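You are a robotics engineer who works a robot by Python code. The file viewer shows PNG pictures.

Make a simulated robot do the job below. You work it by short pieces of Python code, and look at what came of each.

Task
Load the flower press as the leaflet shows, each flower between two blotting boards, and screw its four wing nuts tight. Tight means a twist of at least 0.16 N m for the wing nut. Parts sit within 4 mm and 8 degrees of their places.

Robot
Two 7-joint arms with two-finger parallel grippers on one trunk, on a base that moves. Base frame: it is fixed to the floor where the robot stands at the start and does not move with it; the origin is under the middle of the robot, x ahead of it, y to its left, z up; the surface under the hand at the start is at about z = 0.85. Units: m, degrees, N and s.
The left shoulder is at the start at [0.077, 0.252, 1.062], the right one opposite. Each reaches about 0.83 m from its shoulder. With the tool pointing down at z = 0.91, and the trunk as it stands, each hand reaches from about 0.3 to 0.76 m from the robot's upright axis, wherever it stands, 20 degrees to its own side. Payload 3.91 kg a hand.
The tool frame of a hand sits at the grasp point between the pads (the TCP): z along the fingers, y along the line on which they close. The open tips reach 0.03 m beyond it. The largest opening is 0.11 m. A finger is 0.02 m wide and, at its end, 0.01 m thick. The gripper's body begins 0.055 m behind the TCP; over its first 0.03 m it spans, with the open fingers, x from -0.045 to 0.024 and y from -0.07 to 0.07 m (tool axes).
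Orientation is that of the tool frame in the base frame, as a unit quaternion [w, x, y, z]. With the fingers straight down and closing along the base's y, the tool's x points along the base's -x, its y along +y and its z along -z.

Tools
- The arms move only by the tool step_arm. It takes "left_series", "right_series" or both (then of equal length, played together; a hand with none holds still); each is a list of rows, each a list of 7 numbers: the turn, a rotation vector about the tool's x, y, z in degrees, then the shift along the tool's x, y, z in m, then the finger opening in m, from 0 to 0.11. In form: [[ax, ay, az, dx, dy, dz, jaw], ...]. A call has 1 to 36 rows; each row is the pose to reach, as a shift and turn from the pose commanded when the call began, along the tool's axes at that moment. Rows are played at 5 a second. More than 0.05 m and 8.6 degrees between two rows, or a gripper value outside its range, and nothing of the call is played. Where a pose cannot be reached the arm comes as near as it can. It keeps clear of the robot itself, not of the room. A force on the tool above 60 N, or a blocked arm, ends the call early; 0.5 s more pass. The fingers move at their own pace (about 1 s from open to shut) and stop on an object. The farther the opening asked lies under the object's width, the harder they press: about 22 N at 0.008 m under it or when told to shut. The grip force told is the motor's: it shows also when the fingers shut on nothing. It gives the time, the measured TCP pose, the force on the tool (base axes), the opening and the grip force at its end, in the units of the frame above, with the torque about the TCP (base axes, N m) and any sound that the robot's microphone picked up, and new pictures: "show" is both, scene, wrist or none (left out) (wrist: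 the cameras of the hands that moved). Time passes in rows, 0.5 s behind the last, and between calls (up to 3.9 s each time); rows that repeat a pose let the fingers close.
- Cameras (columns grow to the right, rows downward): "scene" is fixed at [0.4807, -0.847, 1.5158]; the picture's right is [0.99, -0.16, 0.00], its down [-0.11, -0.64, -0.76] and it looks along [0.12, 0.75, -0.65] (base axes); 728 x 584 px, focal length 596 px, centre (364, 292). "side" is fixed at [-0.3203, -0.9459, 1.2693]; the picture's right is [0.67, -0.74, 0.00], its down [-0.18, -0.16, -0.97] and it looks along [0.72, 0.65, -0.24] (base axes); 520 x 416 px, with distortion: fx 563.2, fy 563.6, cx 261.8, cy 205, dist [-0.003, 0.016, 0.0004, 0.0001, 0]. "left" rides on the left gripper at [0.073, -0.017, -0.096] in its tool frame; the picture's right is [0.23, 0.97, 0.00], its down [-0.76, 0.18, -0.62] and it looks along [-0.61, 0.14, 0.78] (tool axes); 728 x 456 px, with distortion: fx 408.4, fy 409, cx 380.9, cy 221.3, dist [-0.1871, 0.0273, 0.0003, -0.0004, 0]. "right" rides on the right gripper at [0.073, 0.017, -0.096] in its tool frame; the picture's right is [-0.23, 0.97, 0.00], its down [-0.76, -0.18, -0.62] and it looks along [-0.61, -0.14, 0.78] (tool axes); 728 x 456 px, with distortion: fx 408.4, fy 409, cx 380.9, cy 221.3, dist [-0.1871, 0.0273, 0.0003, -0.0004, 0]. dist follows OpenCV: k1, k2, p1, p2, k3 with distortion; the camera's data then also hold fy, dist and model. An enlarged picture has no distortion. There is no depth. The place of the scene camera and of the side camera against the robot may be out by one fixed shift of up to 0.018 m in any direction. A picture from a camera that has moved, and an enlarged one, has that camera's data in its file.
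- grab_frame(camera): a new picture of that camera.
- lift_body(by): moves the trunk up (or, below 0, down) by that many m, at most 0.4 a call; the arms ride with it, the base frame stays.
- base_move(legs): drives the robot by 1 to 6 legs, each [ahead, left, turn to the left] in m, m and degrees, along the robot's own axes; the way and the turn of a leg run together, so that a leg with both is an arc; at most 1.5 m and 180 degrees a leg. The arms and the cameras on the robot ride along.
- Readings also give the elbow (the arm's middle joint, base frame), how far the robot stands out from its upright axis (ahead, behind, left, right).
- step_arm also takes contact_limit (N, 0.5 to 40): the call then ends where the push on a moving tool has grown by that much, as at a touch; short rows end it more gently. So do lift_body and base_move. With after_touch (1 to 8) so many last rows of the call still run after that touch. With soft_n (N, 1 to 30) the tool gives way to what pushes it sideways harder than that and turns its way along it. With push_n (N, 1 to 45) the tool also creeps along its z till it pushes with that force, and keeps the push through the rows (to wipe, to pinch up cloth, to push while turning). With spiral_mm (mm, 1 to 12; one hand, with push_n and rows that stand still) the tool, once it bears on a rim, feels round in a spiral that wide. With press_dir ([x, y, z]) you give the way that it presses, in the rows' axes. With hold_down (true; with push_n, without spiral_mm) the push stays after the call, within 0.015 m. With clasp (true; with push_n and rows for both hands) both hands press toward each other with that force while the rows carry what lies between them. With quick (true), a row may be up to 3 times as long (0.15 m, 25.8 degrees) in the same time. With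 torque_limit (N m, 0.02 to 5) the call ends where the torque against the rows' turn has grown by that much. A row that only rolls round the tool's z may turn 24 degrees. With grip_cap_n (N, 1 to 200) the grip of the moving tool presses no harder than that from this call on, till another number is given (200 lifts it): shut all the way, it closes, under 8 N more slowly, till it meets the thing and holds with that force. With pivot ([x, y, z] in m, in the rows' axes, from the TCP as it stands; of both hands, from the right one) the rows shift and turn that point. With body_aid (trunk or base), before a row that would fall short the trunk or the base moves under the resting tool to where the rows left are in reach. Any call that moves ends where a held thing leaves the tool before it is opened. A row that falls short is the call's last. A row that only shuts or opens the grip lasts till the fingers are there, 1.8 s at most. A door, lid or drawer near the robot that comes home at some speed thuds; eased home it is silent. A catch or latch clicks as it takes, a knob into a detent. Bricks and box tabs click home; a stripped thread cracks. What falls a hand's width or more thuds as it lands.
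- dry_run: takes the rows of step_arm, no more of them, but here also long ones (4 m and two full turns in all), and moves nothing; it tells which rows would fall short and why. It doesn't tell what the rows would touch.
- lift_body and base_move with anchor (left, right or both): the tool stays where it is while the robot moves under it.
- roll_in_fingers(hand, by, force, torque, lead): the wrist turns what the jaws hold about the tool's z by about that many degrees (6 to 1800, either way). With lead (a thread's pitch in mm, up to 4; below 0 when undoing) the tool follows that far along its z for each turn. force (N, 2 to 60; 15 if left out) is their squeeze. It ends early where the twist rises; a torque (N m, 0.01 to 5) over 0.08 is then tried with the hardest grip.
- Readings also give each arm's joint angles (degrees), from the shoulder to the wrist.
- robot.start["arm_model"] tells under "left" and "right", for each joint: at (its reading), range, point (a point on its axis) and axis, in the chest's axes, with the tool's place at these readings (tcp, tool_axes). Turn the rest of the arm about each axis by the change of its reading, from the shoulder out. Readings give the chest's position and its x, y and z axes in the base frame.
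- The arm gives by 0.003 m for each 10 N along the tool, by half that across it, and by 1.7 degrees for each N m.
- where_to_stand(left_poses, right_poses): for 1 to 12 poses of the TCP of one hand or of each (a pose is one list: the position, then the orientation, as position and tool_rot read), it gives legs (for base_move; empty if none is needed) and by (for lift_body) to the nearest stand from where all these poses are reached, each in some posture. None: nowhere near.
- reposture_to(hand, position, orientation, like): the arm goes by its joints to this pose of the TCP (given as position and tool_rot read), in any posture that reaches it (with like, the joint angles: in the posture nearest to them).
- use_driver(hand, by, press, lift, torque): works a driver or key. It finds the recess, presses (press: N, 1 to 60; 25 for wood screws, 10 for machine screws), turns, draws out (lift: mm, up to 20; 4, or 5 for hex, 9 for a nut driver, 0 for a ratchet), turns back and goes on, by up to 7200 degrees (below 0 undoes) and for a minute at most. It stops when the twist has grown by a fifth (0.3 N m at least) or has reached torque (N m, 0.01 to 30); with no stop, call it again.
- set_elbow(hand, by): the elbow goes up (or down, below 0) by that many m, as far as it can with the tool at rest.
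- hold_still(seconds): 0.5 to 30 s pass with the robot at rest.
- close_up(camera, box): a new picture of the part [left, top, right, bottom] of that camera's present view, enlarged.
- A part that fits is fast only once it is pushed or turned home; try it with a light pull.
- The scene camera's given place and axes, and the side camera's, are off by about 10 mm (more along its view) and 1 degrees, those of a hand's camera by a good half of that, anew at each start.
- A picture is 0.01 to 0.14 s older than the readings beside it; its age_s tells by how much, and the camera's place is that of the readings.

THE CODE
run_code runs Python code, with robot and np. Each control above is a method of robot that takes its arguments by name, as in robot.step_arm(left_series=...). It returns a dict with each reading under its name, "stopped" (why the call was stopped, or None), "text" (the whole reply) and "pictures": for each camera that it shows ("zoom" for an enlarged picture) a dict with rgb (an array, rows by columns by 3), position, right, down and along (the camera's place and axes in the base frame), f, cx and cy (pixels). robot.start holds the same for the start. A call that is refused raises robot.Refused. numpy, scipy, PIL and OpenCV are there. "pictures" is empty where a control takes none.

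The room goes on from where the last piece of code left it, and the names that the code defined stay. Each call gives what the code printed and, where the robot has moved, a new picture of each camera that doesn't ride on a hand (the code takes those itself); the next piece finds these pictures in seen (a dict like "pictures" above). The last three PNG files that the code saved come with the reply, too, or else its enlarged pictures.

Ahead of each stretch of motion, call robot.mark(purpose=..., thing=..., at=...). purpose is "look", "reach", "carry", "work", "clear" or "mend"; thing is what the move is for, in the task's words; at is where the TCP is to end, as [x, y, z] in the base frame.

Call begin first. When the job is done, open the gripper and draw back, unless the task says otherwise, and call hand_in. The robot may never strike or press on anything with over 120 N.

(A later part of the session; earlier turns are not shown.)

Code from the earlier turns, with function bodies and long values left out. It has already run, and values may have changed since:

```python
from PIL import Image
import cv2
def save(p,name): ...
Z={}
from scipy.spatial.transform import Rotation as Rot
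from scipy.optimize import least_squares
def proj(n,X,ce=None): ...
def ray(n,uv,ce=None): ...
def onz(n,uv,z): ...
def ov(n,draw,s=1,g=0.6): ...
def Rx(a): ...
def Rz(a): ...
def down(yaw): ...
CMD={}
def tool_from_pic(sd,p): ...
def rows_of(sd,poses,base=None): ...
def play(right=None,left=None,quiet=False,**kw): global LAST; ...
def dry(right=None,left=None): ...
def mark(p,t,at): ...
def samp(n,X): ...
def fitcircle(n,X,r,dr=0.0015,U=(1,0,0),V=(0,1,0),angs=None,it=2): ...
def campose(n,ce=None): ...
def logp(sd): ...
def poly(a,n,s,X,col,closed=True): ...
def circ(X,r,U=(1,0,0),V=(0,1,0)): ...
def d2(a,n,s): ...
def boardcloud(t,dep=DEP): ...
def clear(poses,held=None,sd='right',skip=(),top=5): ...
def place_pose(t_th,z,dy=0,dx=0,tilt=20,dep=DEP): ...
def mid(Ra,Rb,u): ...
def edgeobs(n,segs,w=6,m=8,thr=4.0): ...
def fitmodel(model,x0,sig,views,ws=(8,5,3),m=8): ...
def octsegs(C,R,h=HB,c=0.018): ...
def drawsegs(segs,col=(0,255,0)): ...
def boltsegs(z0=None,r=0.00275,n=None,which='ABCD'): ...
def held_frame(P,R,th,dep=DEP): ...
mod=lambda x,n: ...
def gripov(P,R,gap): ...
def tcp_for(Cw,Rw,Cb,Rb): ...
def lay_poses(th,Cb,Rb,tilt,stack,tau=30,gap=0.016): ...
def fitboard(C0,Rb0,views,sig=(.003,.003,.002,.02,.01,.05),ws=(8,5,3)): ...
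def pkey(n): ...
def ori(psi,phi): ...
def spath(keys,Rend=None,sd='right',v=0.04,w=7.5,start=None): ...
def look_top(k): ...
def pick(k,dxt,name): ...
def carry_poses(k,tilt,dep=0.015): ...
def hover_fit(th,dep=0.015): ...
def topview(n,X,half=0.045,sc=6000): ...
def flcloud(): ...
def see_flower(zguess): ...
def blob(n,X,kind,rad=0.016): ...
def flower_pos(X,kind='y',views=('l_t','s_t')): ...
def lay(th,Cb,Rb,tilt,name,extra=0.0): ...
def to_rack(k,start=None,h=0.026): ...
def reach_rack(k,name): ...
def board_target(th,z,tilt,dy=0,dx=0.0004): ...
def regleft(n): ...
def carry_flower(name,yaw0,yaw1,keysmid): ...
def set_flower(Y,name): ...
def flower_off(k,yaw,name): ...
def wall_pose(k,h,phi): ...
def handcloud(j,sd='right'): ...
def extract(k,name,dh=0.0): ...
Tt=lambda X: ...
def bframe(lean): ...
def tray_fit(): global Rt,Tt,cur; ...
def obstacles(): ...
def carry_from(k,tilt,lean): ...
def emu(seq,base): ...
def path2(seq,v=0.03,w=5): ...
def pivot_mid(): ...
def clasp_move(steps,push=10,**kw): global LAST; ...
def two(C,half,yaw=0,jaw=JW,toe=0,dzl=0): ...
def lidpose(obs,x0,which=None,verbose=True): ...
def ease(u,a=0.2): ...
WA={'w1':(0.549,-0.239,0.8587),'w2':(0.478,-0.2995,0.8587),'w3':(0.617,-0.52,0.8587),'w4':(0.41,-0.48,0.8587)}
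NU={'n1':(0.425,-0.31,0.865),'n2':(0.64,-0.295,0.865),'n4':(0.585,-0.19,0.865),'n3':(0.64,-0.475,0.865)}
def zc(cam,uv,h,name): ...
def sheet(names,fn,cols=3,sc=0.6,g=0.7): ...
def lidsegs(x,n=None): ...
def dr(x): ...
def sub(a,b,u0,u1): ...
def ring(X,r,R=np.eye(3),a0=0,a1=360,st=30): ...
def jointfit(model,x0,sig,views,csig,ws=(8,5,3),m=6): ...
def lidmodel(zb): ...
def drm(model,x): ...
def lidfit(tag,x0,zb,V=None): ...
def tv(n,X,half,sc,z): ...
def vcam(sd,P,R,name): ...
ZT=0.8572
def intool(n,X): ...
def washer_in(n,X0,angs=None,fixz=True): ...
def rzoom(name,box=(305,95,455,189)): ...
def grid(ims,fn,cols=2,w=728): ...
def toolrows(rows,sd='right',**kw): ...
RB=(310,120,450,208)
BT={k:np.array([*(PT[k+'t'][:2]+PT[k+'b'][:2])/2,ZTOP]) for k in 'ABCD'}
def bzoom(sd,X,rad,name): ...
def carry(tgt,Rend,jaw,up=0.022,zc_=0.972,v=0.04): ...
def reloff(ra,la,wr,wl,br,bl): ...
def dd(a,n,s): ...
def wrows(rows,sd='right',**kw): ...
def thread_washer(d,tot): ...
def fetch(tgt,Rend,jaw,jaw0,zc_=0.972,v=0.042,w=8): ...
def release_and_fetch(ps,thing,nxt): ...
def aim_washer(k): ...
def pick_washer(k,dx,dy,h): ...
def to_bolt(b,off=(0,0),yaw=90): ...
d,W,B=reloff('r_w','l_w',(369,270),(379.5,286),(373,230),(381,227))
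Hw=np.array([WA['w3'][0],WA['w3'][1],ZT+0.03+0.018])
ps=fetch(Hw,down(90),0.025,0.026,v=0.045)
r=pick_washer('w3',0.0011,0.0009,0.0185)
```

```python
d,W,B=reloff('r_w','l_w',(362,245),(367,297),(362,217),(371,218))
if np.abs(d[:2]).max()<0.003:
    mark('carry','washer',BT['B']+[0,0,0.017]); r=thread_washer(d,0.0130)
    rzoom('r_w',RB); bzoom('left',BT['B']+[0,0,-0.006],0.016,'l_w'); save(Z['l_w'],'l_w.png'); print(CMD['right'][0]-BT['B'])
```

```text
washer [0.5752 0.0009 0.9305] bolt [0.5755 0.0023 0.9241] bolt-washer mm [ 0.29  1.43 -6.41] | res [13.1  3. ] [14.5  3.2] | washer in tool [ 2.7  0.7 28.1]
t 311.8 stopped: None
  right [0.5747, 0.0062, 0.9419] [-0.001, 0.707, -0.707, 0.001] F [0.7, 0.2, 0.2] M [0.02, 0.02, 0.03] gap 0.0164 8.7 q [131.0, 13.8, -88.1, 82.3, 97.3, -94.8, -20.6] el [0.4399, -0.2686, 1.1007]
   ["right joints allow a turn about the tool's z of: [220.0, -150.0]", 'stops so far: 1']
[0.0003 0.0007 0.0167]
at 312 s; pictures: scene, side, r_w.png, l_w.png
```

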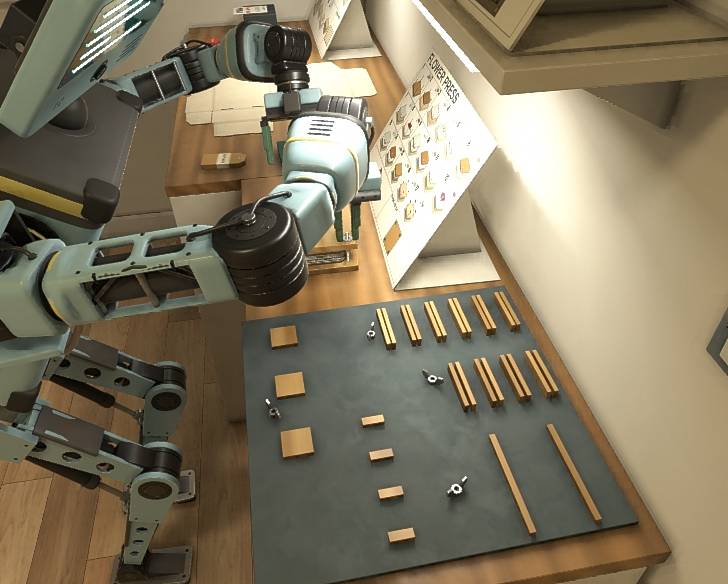

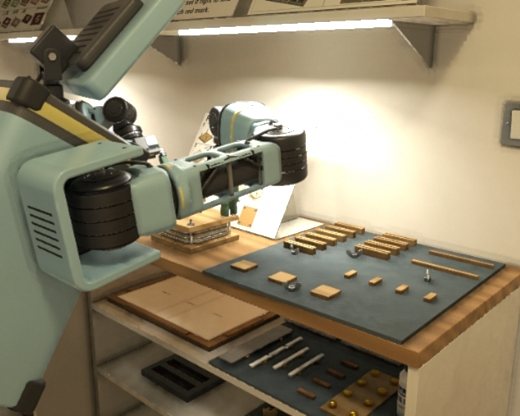

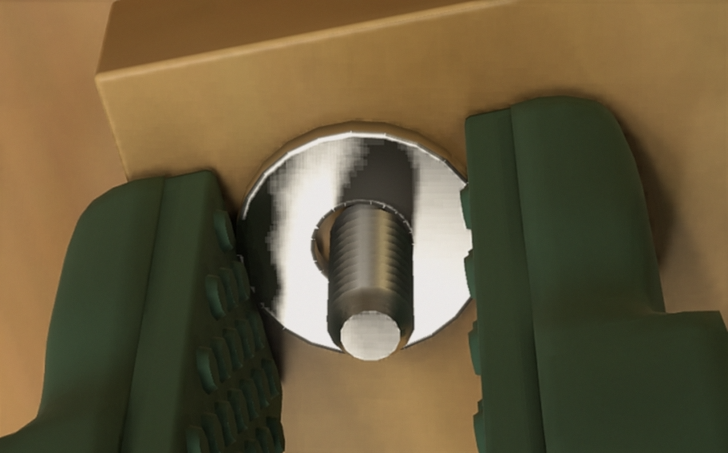

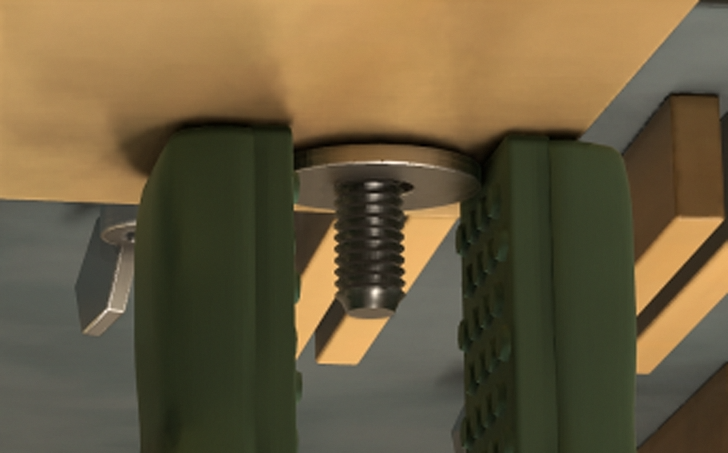

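```python
NP={'n1':((378,316),(312,204),(445,362)),'n2':((1096-728,313),(1012-728,216),(1205-728,320)),'n3':((361,895-584),(456,779-584),(258,950-584)),'n4':((1091-728,903-584),(1111-728,792-584),(1071-728,950-584))}
NY={}
for k,(c,a,b) in NP.items():
    X=onz('s_'+k,c,ZT+0.008); X,r_,e=fitcircle('s_'+k,X,0.0063,0.001); A=onz('s_'+k,a,ZT+0.0165); B=onz('s_'+k,b,ZT+0.0165); dv=A-B
    NU[k]=X; NY[k]=np.degrees(np.arctan2(dv[1],dv[0]))%180; print(k,np.round(X,4),round(r_,5),round(NY[k],1),np.round(np.linalg.norm(dv),4),np.round((A+B)/2-X,4))
def plane_view(n,X,U,V,hu,v0,v1,sc=14000):
    gu=np.arange(-hu,hu,1/sc); gv=np.arange(v1,v0,-1/sc); G=np.array(X)+gu[None,:,None]*np.array(U)+gv[:,None,None]*np.array(V)
    a=(255*(samp(n,G).clip(0,255)/255)**0.7).astype(np.uint8).copy()
    for g in np.arange(-20,21,5):
        u=int((g*1e-3+hu)*sc); cv2.line(a,(u,0),(u,a.shape[0]),(255,0,0) if g==0 else (0,160,255),1)
        v=int((v1-g*1e-3)*sc); cv2.line(a,(0,v),(a.shape[1],v),(255,0,0) if g==0 else (0,160,255),1)
    return a
ims=[]
for k,n in(('n2','s_n2'),('n3','s_n3'),('n1','l_bn1')):
    U=np.array([np.cos(np.radians(NY[k])),np.sin(np.radians(NY[k])),0]); N=np.cross(U,[0,0,1]); c,_=campose(n); N*=np.sign(N@(c-NU[k]))
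    ims.append(plane_view(n,NU[k]-[0,0,0.008]+N*0.0012,U,[0,0,1],0.024,-0.005,0.024))
bzoom('side',NU['n2'],0.03,'d_n2'); ims.append(ov('d_n2',lambda a,n,s:None))
grid(ims,'sh.png')
```

```text
n1 [ 0.4234 -0.3145  0.8652] 0.00626 118.7 0.0342 [ 0.0012 -0.0007  0.0085]
n2 [ 0.6536 -0.2959  0.8652] 0.00592 133.0 0.0324 [0.0013 0.0009 0.0085]
n3 [ 0.6386 -0.4717  0.8652] 0.0059 31.1 0.0347 [-0.0009 -0.0005  0.0085]
n4 [ 0.5821 -0.1893  0.8652] 0.0059 70.0 0.035 [-0.0002 -0.0009  0.0085]
at 312 s; pictures: sh.png
```

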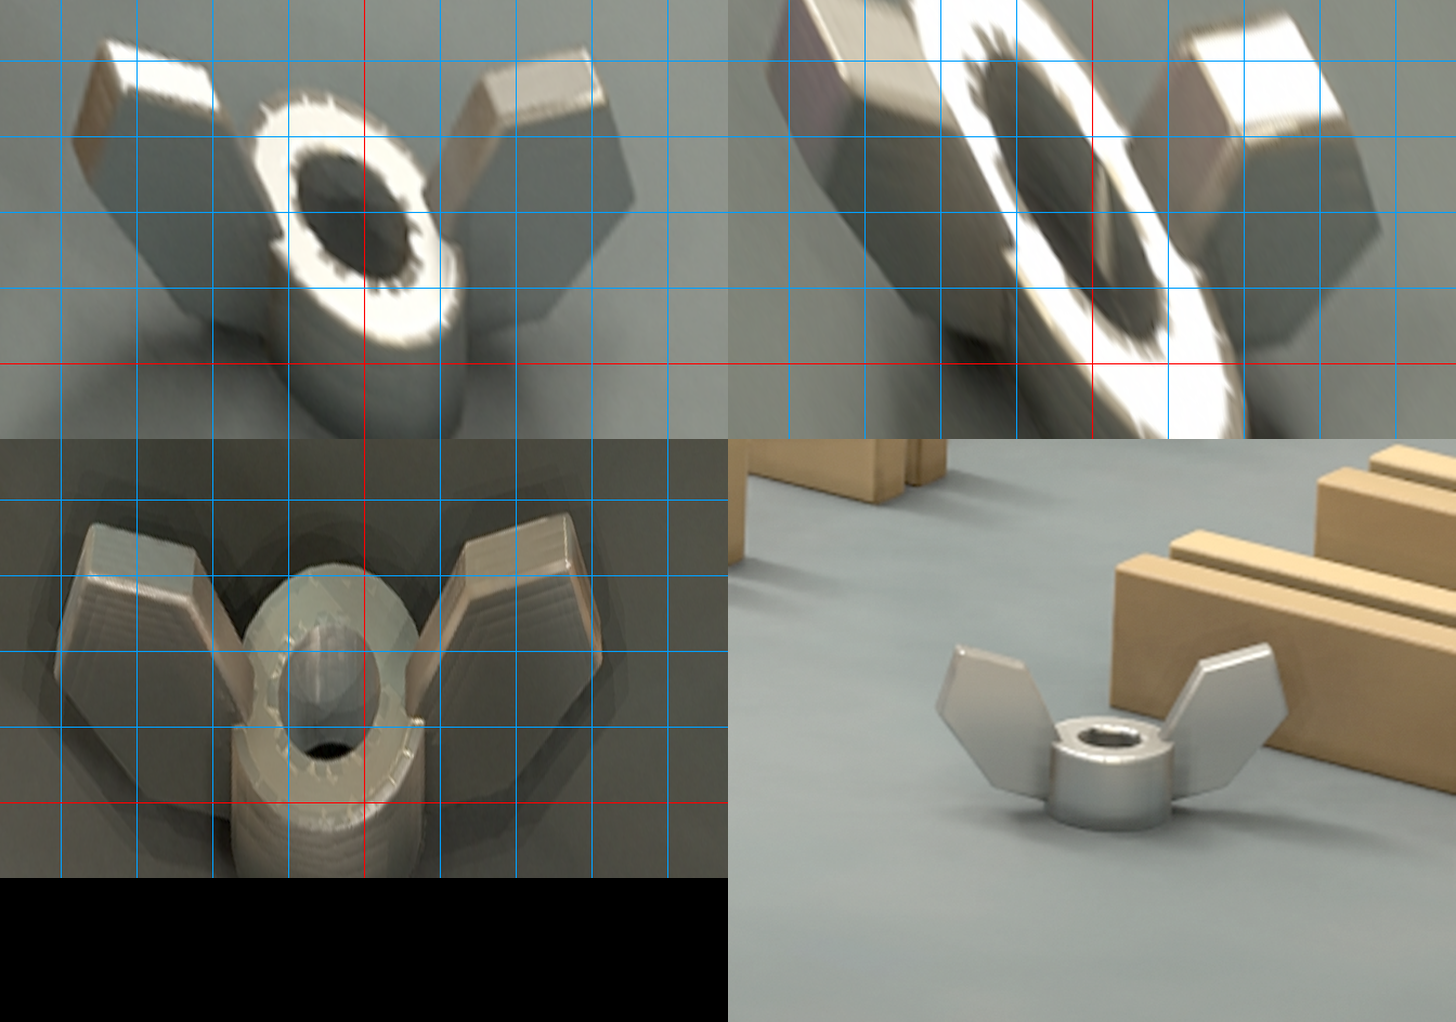

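```python
HB=0.0078
print({k:v for k,v in obstacles().items() if k.startswith('leaf')})
for b in 'BC':
    for y0 in(200,180,160):
        print(b,y0,end=''); clear([[BT[b]+[0,0,0.019],down(y),0.044] for y in range(y0,-60,-10)],skip=('boltA','boltB','boltC','boltD','lid','table','stack'),top=3)
Hn=np.array([NU['n2'][0],NU['n2'][1],ZT+0.03+0.023])
ps=fetch(Hn,down(NY['n2']),0.021,0.026,v=0.042); r=dry(right=ps); clear(ps[3:]); print(np.round([p[0] for p in ps[-4:]],3))
```

```text
{'leaf0': ((0.636, -0.083, 0.851), (0.86, 0.37, 0.8831249999999999)), 'leaf1': ((0.65525, -0.083, 0.8831249999999999), (0.86, 0.37, 0.91525)), 'leaf2': ((0.6745, -0.083, 0.91525), (0.86, 0.37, 0.947375)), 'leaf3': ((0.69375, -0.083, 0.947375), (0.86, 0.37, 0.9795)), 'leaf4': ((0.713, -0.083, 0.9795), (0.86, 0.37, 1.011625)), 'leaf5': ((0.7322500000000001, -0.083, 1.011625), (0.86, 0.37, 1.04375)), 'leaf6': ((0.7515000000000001, -0.083, 1.04375), (0.86, 0.37, 1.075875)), 'leaf7': ((0.77075, -0.083, 1.075875), (0.86, 0.37, 1.108))}
B 200  clear: [(('fing', 'leaf'), 41, 9), (('cam', 'leaf'), 41, 0), (('body', 'leaf'), 62, 13)]
B 180  clear: [(('fing', 'leaf'), 41, 7), (('cam', 'leaf'), 48, 0), (('body', 'leaf'), 62, 11)]
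B 160  clear: [(('fing', 'leaf'), 41, 5), (('cam', 'leaf'), 53, 0), (('body', 'leaf'), 62, 9)]
C 200  clear: [(('cam', 'leaf'), 39, 0), (('fing', 'leaf'), 39, 9), (('body', 'leaf'), 60, 13)]
C 180  clear: [(('fing', 'leaf'), 39, 7), (('cam', 'leaf'), 46, 0), (('body', 'leaf'), 60, 11)]
C 160  clear: [(('fing', 'leaf'), 39, 5), (('cam', 'leaf'), 51, 0), (('body', 'leaf'), 60, 9)]
every row is in reach
  clear: [(('fing', 'stuff'), 6, 9), (('fing', 'railsB'), 6, 9), (('fing', 'boltB'), 15, 0), (('fing', 'mat'), 23, 9), (('fing', 'table'), 29, 9)]
[[ 0.632 -0.213  0.941]
 [ 0.641 -0.25   0.934]
 [ 0.65  -0.283  0.921]
 [ 0.654 -0.296  0.91 ]]
at 312 s; pictures: scene, side
```

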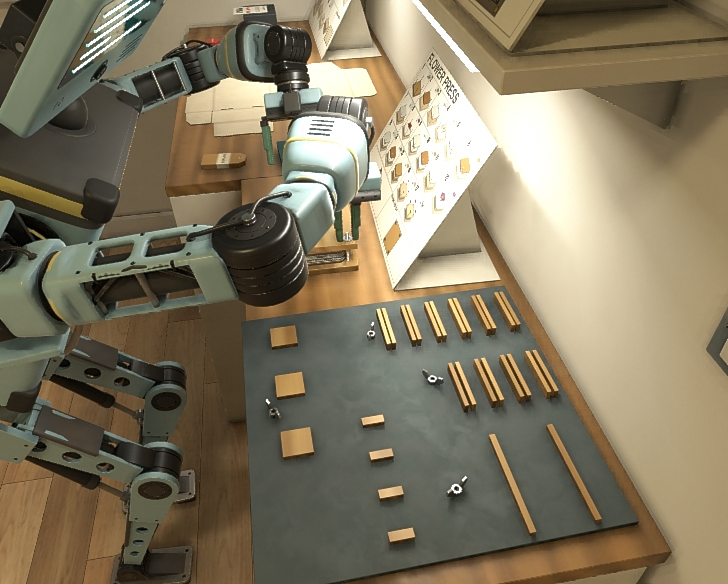

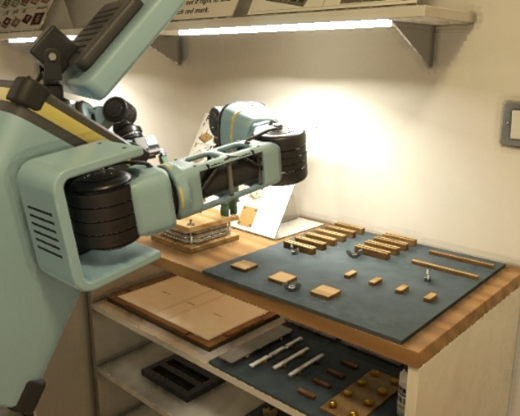

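```python
WING=[(5.3,7.8),(9.2,16.2),(15.7,17.9),(18,11.2),(12,3.1),(6.2,1.5)]
def nutdraw(X,yaw,R=np.eye(3),col=(0,255,0)):
    """X: middle of the nut's underside"""
    def d(a,n,s):
        Q=R@Rz(yaw)
        poly(a,n,s,circ(X+Q[:,2]*HB,0.0063,Q[:,0],Q[:,1]),col); poly(a,n,s,circ(X,0.0063,Q[:,0],Q[:,1]),col); poly(a,n,s,circ(X+Q[:,2]*HB,0.0031,Q[:,0],Q[:,1]),col)
        for sg in(-1,1):
            for t in(-1,1): poly(a,n,s,[X+Q@np.array([sg*r_*1e-3,t*0.0013,z*1e-3]) for r_,z in WING],col)
    return d
NB=(300,100,460,200)
def aim_nut(k):
    rzoom('r_n',NB); P,R=tool_from_pic('right',Z['r_n']); X0=P+CMD['right'][1]@(CMD['right'][1].T@(NU[k]-CMD['right'][0]))+R@[0.0008,0.0005,0]
    angs=[a for a in range(0,360,5) if abs((a-NY[k]+90)%180-90)>28]
    X,r_,e=fitcircle('r_n',X0,0.0062,0.002,angs=angs,it=3); t=intool('r_n',X)
    print(k,'r',round(r_,5),round(e,5),'tool',np.round(t*1e3,1))
    Image.fromarray(ov('r_n',nutdraw(X-[0,0,HB],NY[k]+np.degrees(Rot.from_matrix(R@CMD['right'][1].T).as_rotvec()[2])),1.5)).save('o1.png'); return t
r=release_and_fetch(ps,'washer','wing nut'); logp('right'); t=aim_nut('n2')
bzoom('left',BT['B']+[0,0,-0.006],0.016,'l_w'); save(Z['l_w'],'l_w.png')
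```

```text
t 315.5 stopped: None
  right [0.6539, -0.2946, 0.9118] [0.0, 0.918, -0.397, -0.001] F [-0.9, -1.0, -0.6] M [-0.02, -0.04, -0.01] gap 0.0216 0.1 q [126.2, 42.9, -87.6, 72.7, 91.3, -95.4, -102.8] el [0.3776, -0.4256, 1.0713]
   ["right joints allow a turn about the tool's z of: [270.0, -70.0]", 'stops so far: 1']
  cam-cmd mm [1.4 0.7 0.9] deg [0.17 0.19 0.19] | read-cmd [0.3 1.3 1.6] [0.05 0.11 0.25]
n2 r 0.00582 6e-05 tool [ 0.4  1.2 45. ]
at 315 s; pictures: scene, side, r_n.png, o1.png, l_w.png
```

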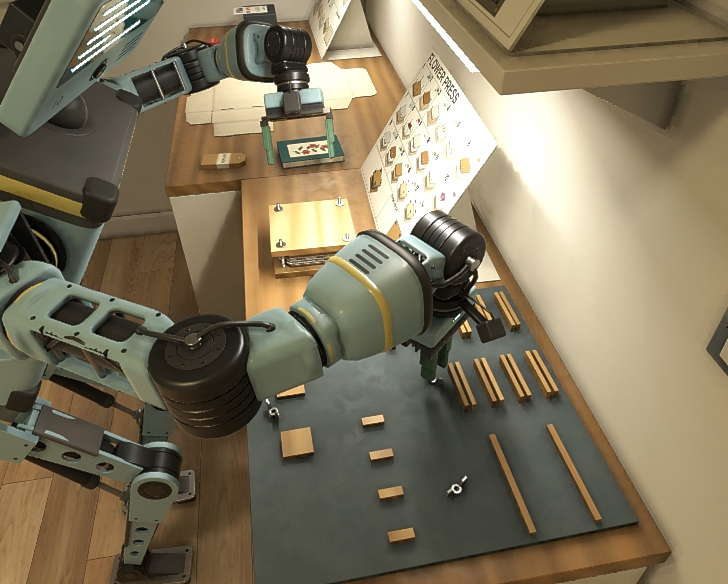

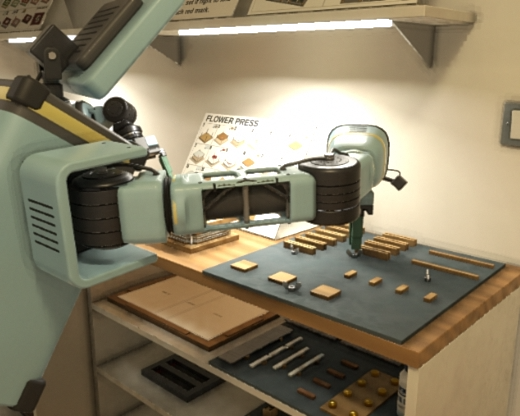

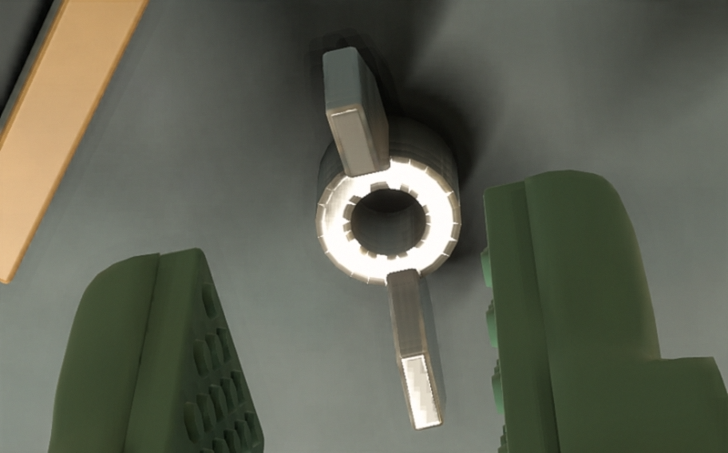

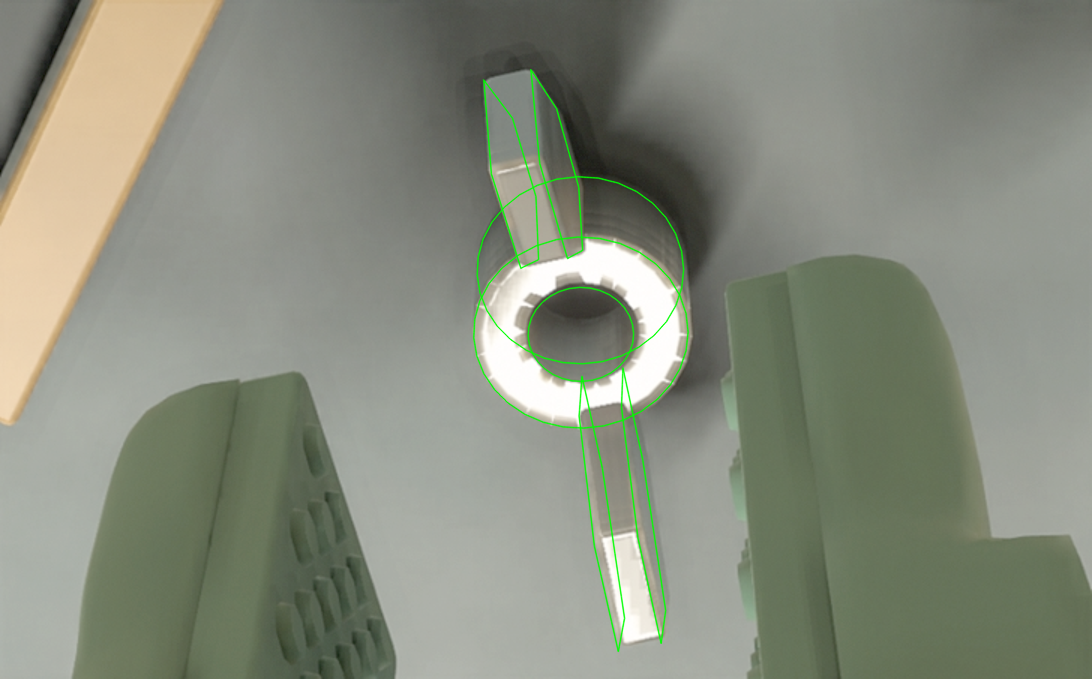

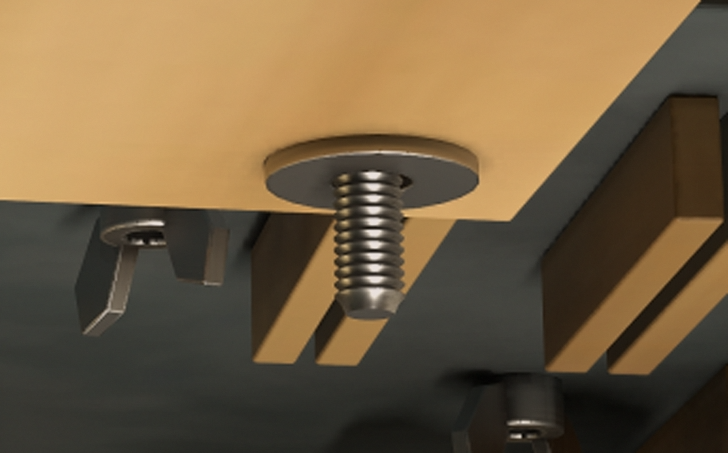

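```python
def pick_nut(k,dx,dy,h,jaw=0.021,cap=14):
    mark('reach','wing nut',[NU[k][0],NU[k][1],ZT+0.032])
    zs=[0.003,0.008,0.014,h-0.002,h]
    r=toolrows([(dx*min(1,z/0.006),dy*min(1,z/0.006),z,jaw) for z in zs]+[(dx,dy,h,0.002)],grip_cap_n=cap)
    return r
def nut_in_hand(zt=0.0242):
    rzoom('r_n',(300,120,460,220)); P,R=tool_from_pic('right',Z['r_n']); X0=P+R@[0,-0.0005,zt]
    angs=[a for a in range(0,360,5) if abs((a+90)%180-90)>22 and abs((a+90)%180-90)<70]
    X,r_,e=fitcircle('r_n',X0,0.0059,0.0015,U=R[:,0],V=R[:,1],angs=angs,it=3); t=intool('r_n',X); print('boss top in tool',np.round(t*1e3,2),round(r_,5),round(e,5))
    Image.fromarray(ov('r_n',nutdraw(X+R[:,2]*HB,0,R@Rx(180)),1.5)).save('o1.png'); return t
r=pick_nut('n2',0.0003,0.0016,0.0213); t=nut_in_hand()
bzoom('left',NU['n2'],0.03,'l_w'); bzoom('side',NU['n2'],0.03,'d_w'); grid([ov(n,lambda a,n,s:None) for n in('l_w','d_w')],'sh.png')
```

```text
t 317.5 stopped: None
  right [0.6541, -0.2955, 0.8895] [0.0, 0.917, -0.398, -0.001] F [-0.2, 0.0, -0.5] M [-0.03, -0.01, -0.01] gap 0.0124 12.3 q [124.0, 43.4, -87.7, 73.6, 90.1, -93.3, -102.5] el [0.3766, -0.4257, 1.0621]
   ["right joints allow a turn about the tool's z of: [270.0, -70.0]", 'stops so far: 1']
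boss top in tool [-0.11 -1.01 24.2 ] 0.00607 8e-05
at 318 s; pictures: scene, side, r_n.png, o1.png, sh.png
```

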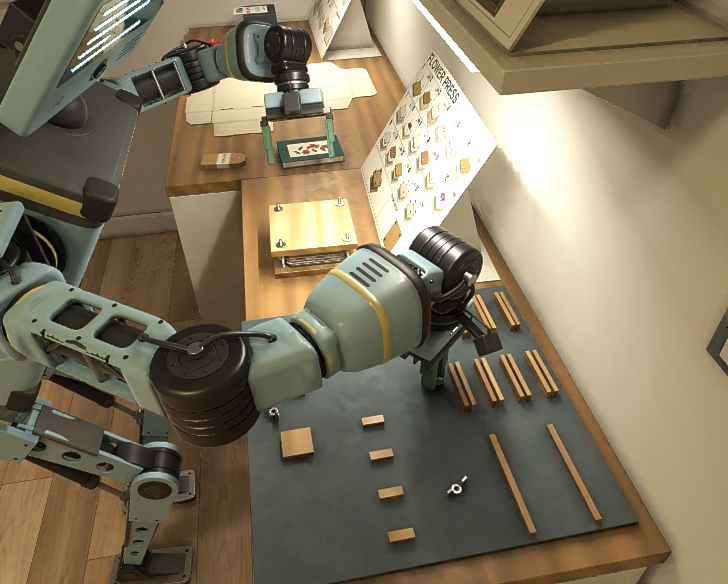

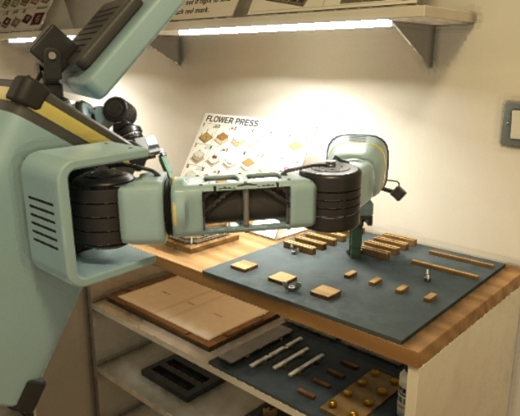

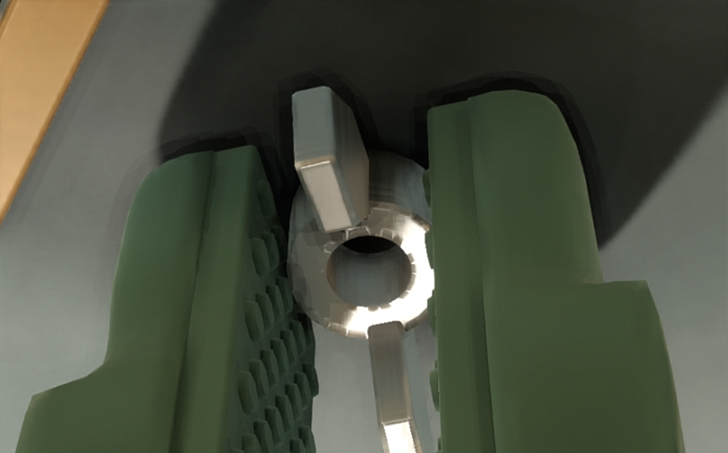

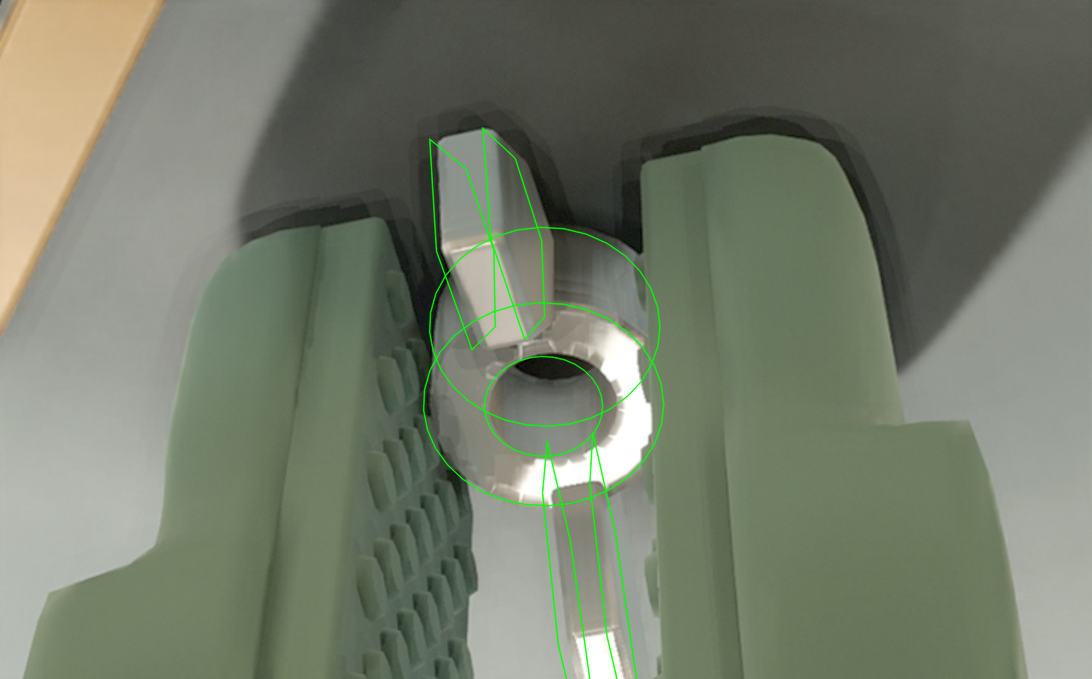

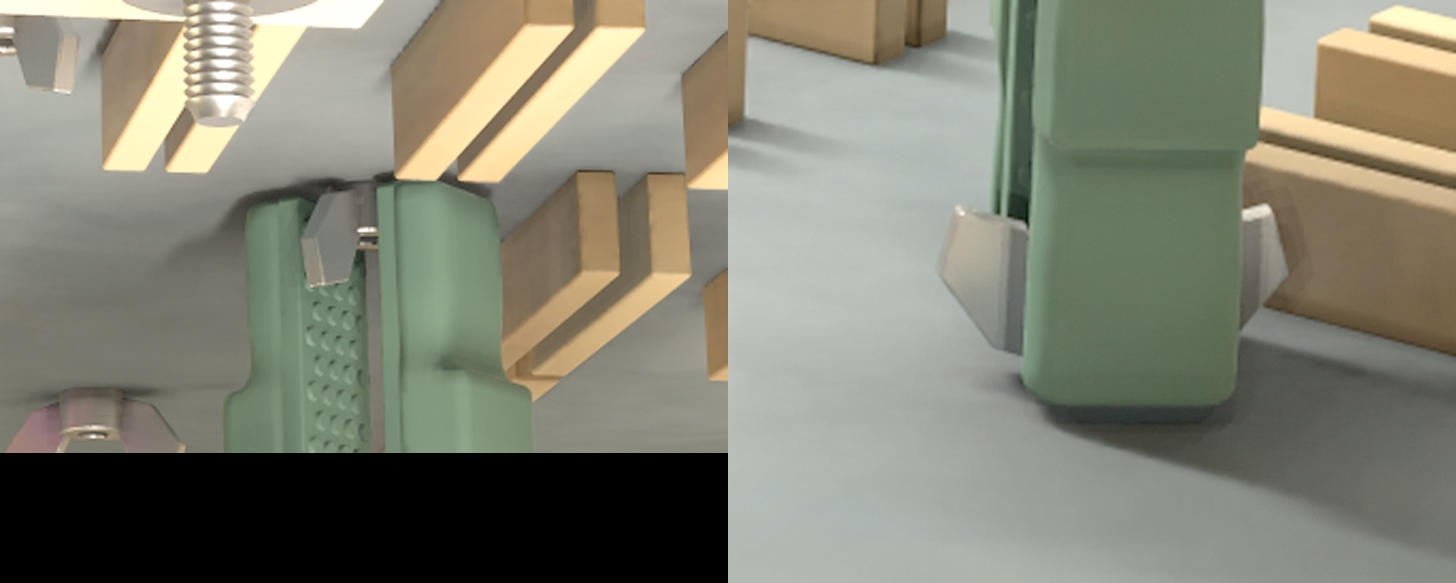

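```python
def nut_to_bolt(b,off=(0,-0.0008),yaw=180):
    T=BT[b]+[off[0],off[1],0.0355]; ps=carry(T,down(yaw),0.002,up=0.035,zc_=0.978); r=robot.dry_run(right_series=rows_of('right',ps))
    if 'every row' not in r['text']: print(r['text']); return
    clear(ps[3:],top=4)
    mark('carry','wing nut',T); r=play(right=ps)
    rzoom('r_n',(300,110,460,210)); bzoom('left',BT[b]+[0,0,0.004],0.02,'l_w'); save(Z['l_w'],'l_w.png')
nut_to_bolt('C'); bzoom('scene',BT['C']+[0,0,0.004],0.025,'s_w'); save(Z['s_w'],'s_w.png')
```

```text
clear: [(('fing', 'boltC'), 5, 10), (('fing', 'boltB'), 25, 7), (('fing', 'stuff'), 32, 0), (('fing', 'railsW'), 35, 0)]
t 320.8 stopped: None
  right [0.576, 0.1204, 0.959] [0.0, 1.0, 0.001, 0.0] F [-0.4, 0.2, -0.7] M [0.0, 0.0, 0.0] gap 0.0124 12.0 q [131.4, -6.9, -84.8, 59.7, 95.3, -97.8, -112.4] el [0.4334, -0.1489, 1.1051]
   ["right joints allow a turn about the tool's z of: [290.0, -60.0]", 'stops so far: 1']
at 321 s; pictures: scene, side, r_n.png, l_w.png, s_w.png
```

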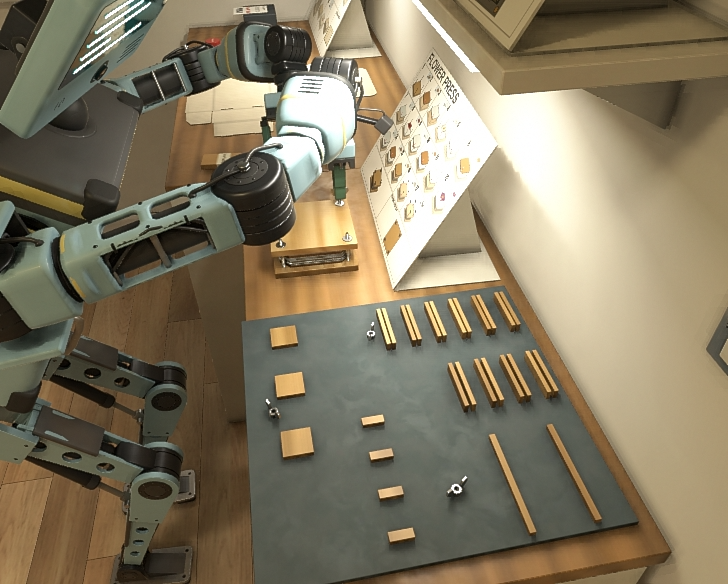

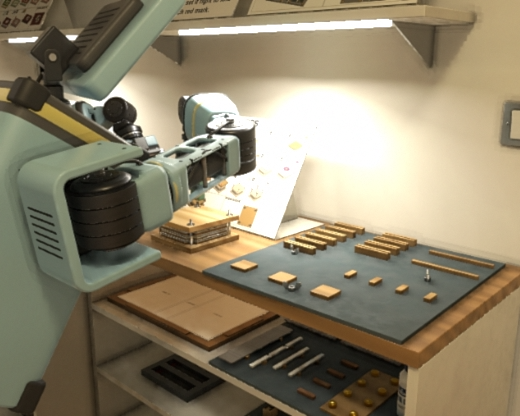

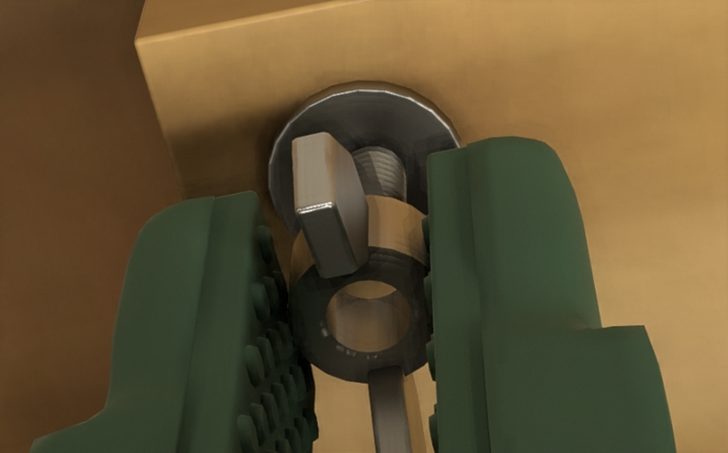

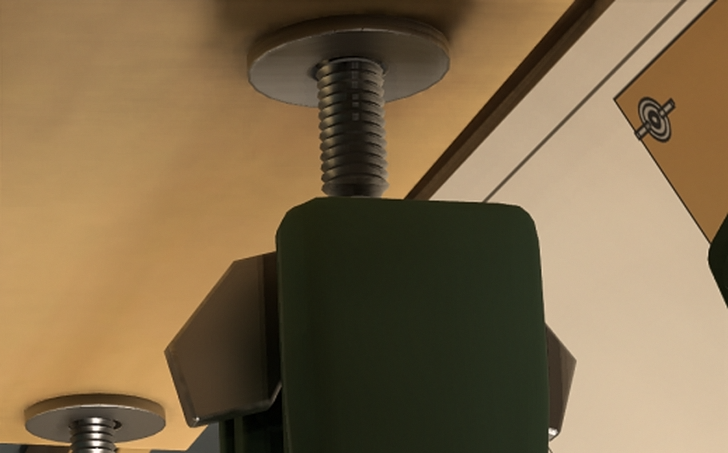

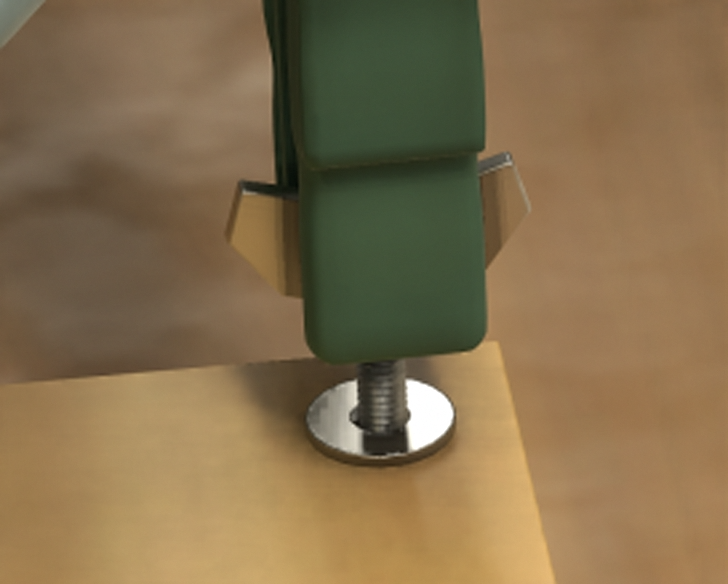

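```python
def at_dist(n,uv,X):
    c,d=ray(n,uv); return c+d*((np.array(X)-c)@d)
BL={k:at_dist('l_bolt'+k,uv,BT[k]) for k,uv in dict(A=(377,288),B=(372,280),C=(355,292),D=(377,292)).items()}
PROT=0.0132
def nutoff(b,wings_l,boss_r,base_r):
    Br=at_dist('r_n',base_r,BT[b]-[0,0,PROT])+[0,0,PROT]
    def res(d): return np.concatenate([proj('l_w',BL[b]+d+[0,0,0.0112])-np.mean(wings_l,0),proj('r_n',Br+d+[0,0,HB])-boss_r])
    s=least_squares(res,[0,0,0.004],x_scale=1e-3); d=s.x; print('nut bottom - bolt tip mm',np.round(d*1e3,2),'res px',np.round(s.fun,1))
    yw=np.degrees(np.arctan2(CMD['right'][1][1,0],CMD['right'][1][0,0]))
    def mk(B):
        def f(a,n,s_):
            nutdraw(B+d,yw)(a,n,s_); poly(a,n,s_,circ(B,0.002),(255,0,0)); poly(a,n,s_,circ(B-[0,0,PROT],0.003),(255,0,0)); poly(a,n,s_,circ(B-[0,0,0.006],0.003),(255,0,0))
        return f
    grid([ov('r_n',mk(Br),2),ov('l_w',mk(BL[b]),2)],'sh.png',1,1100); return d
d=nutoff('C',[(165,352),(577,361)],(369,316),(373,176))
```

```text
nut bottom - bolt tip mm [0.69 0.05 3.1 ] res px [-0.7  0.5 -0.4 -0.7]
at 321 s; pictures: sh.png
```

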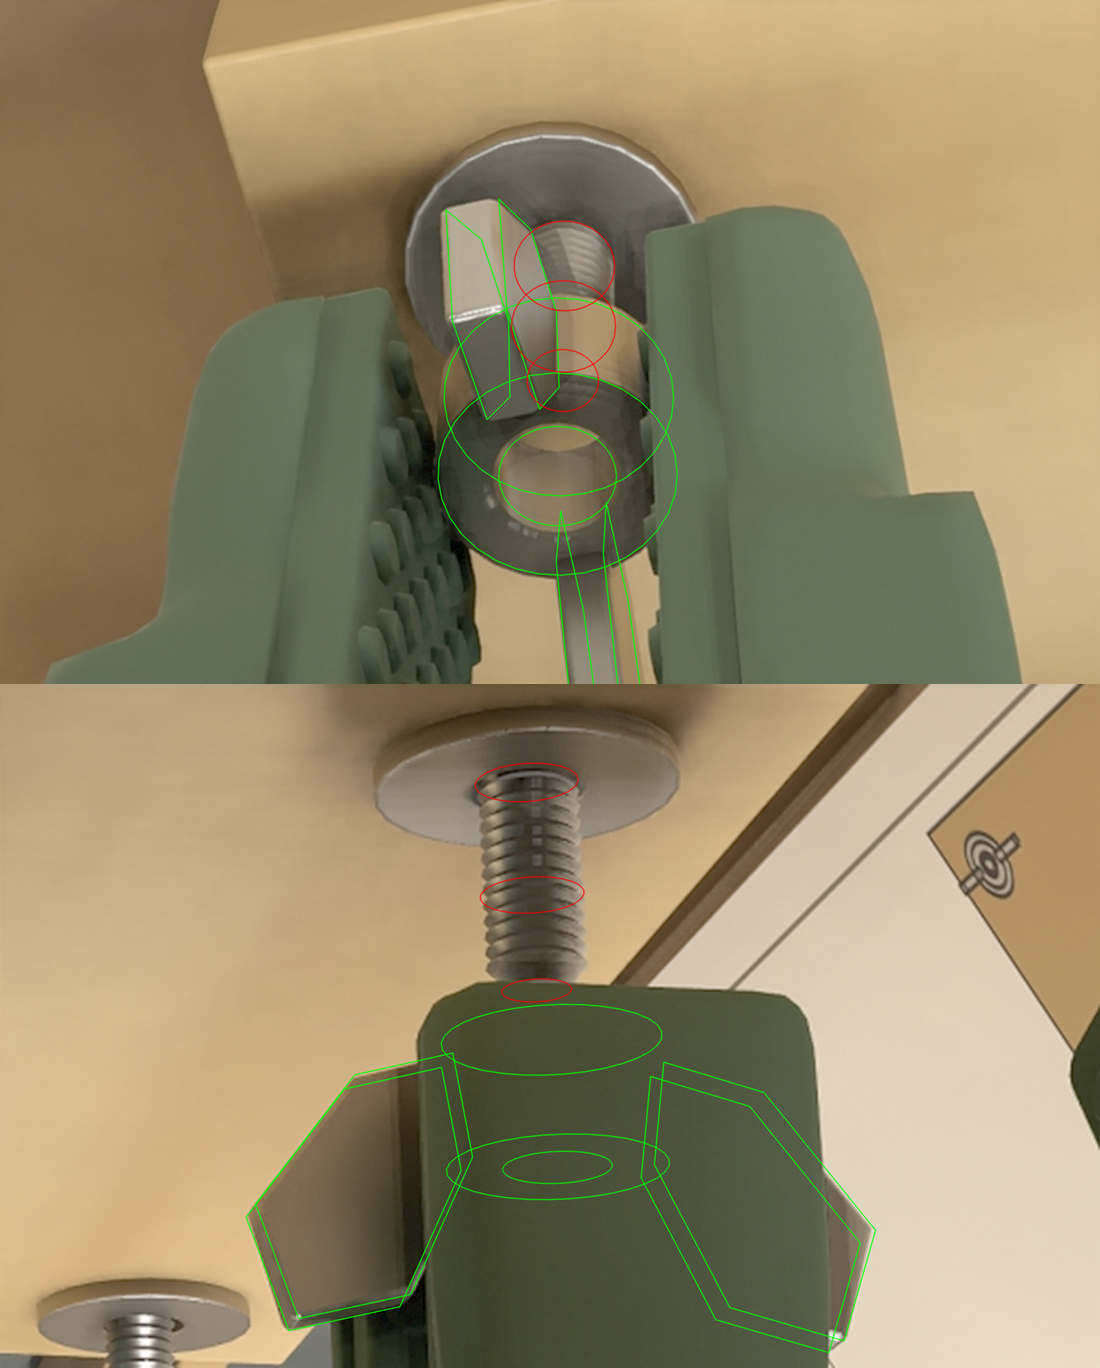

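```python
def set_nut(b,d):
    P0,R0,_=CMD['right']; g=d[2]
    zs=[g*0.3,g*0.65,g]+[g+0.0007*i for i in range(1,9)]; f=[0.6]+[1]*10
    mark('carry','wing nut',BT[b]+[0,0,0.030])
    r=wrows([(-d[0]*a,-d[1]*a,-z,0.002) for z,a in zip(zs,f)],contact_limit=3)
    if r['stopped']: CMD['right']=[P0+[-d[0],-d[1],-g-0.002],R0,0.002]
    rzoom('r_n',(300,110,460,210)); bzoom('left',BT[b]+[0,0,0.004],0.02,'l_w'); save(Z['l_w'],'l_w.png'); return r
r=set_nut('C',d)
```

```text
t 323.1 stopped: None
  right [0.576, 0.1208, 0.9515] [0.0, 1.0, 0.001, 0.0] F [-0.2, 0.3, 0.7] M [0.0, 0.02, 0.01] gap 0.0124 12.3 q [130.7, -6.5, -85.0, 60.7, 94.8, -97.2, -111.9] el [0.4341, -0.1531, 1.0983]
   ["right joints allow a turn about the tool's z of: [290.0, -60.0]", 'stops so far: 1']
at 323 s; pictures: scene, side, r_n.png, l_w.png
```

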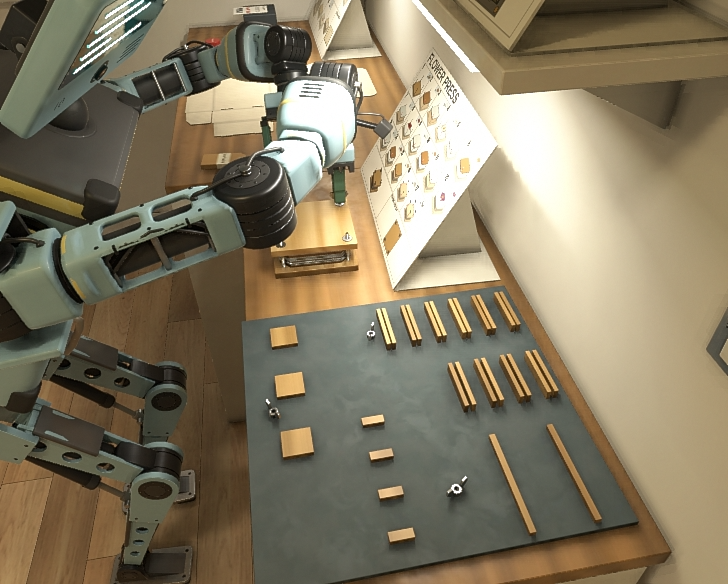

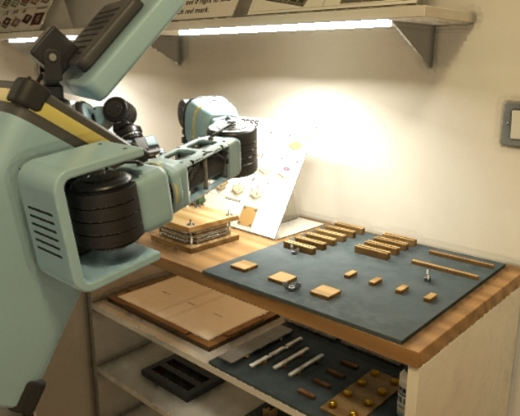

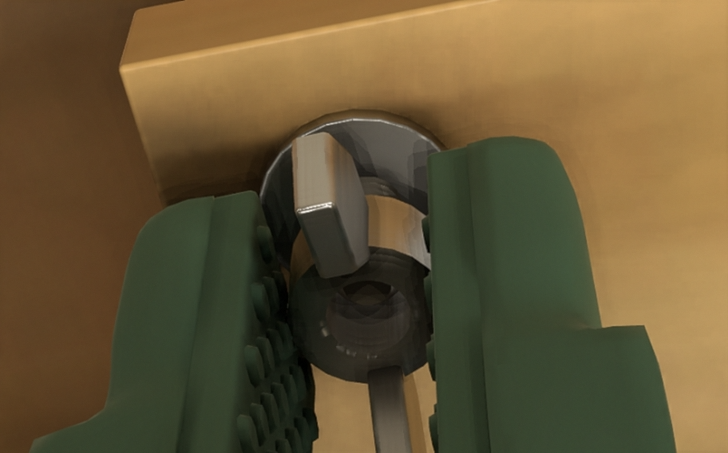

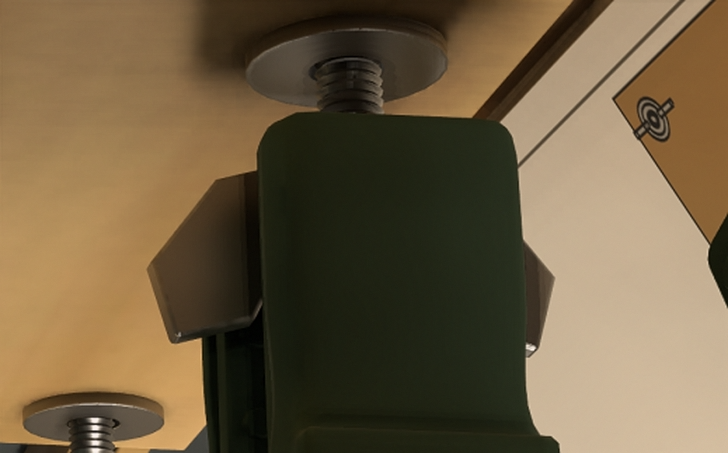

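```python
P0,R0,_=CMD['right']
r=wrows([(0,0,-0.0005*i,0.002) for i in range(1,9)],contact_limit=3)
rzoom('r_n',(300,110,460,210)); bzoom('left',BT['C']+[0,0,0.004],0.02,'l_w'); save(Z['l_w'],'l_w.png')
```

```text
t 325.7 stopped: stopped in row 8 (right hand): the force on the tool changed by as much as was asked; the commanded pose now lies on the row's line, as far along as the tool got
  right [0.576, 0.1201, 0.9481] [0.0, 1.0, 0.001, 0.0] F [0.9, 1.0, 0.2] M [0.03, -0.05, -0.01] gap 0.0124 12.5 q [130.3, -6.5, -85.1, 60.8, 94.5, -97.0, -111.8] el [0.4363, -0.1517, 1.0945]
   ["right joints allow a turn about the tool's z of: [280.0, -60.0]", 'stops so far: 1', "stopped in row 8 (right hand): the force on the tool changed by as much as was asked; the commanded pose now lies on the row's line, as far along as the tool got"]
at 326 s; pictures: scene, side, r_n.png, l_w.png
```

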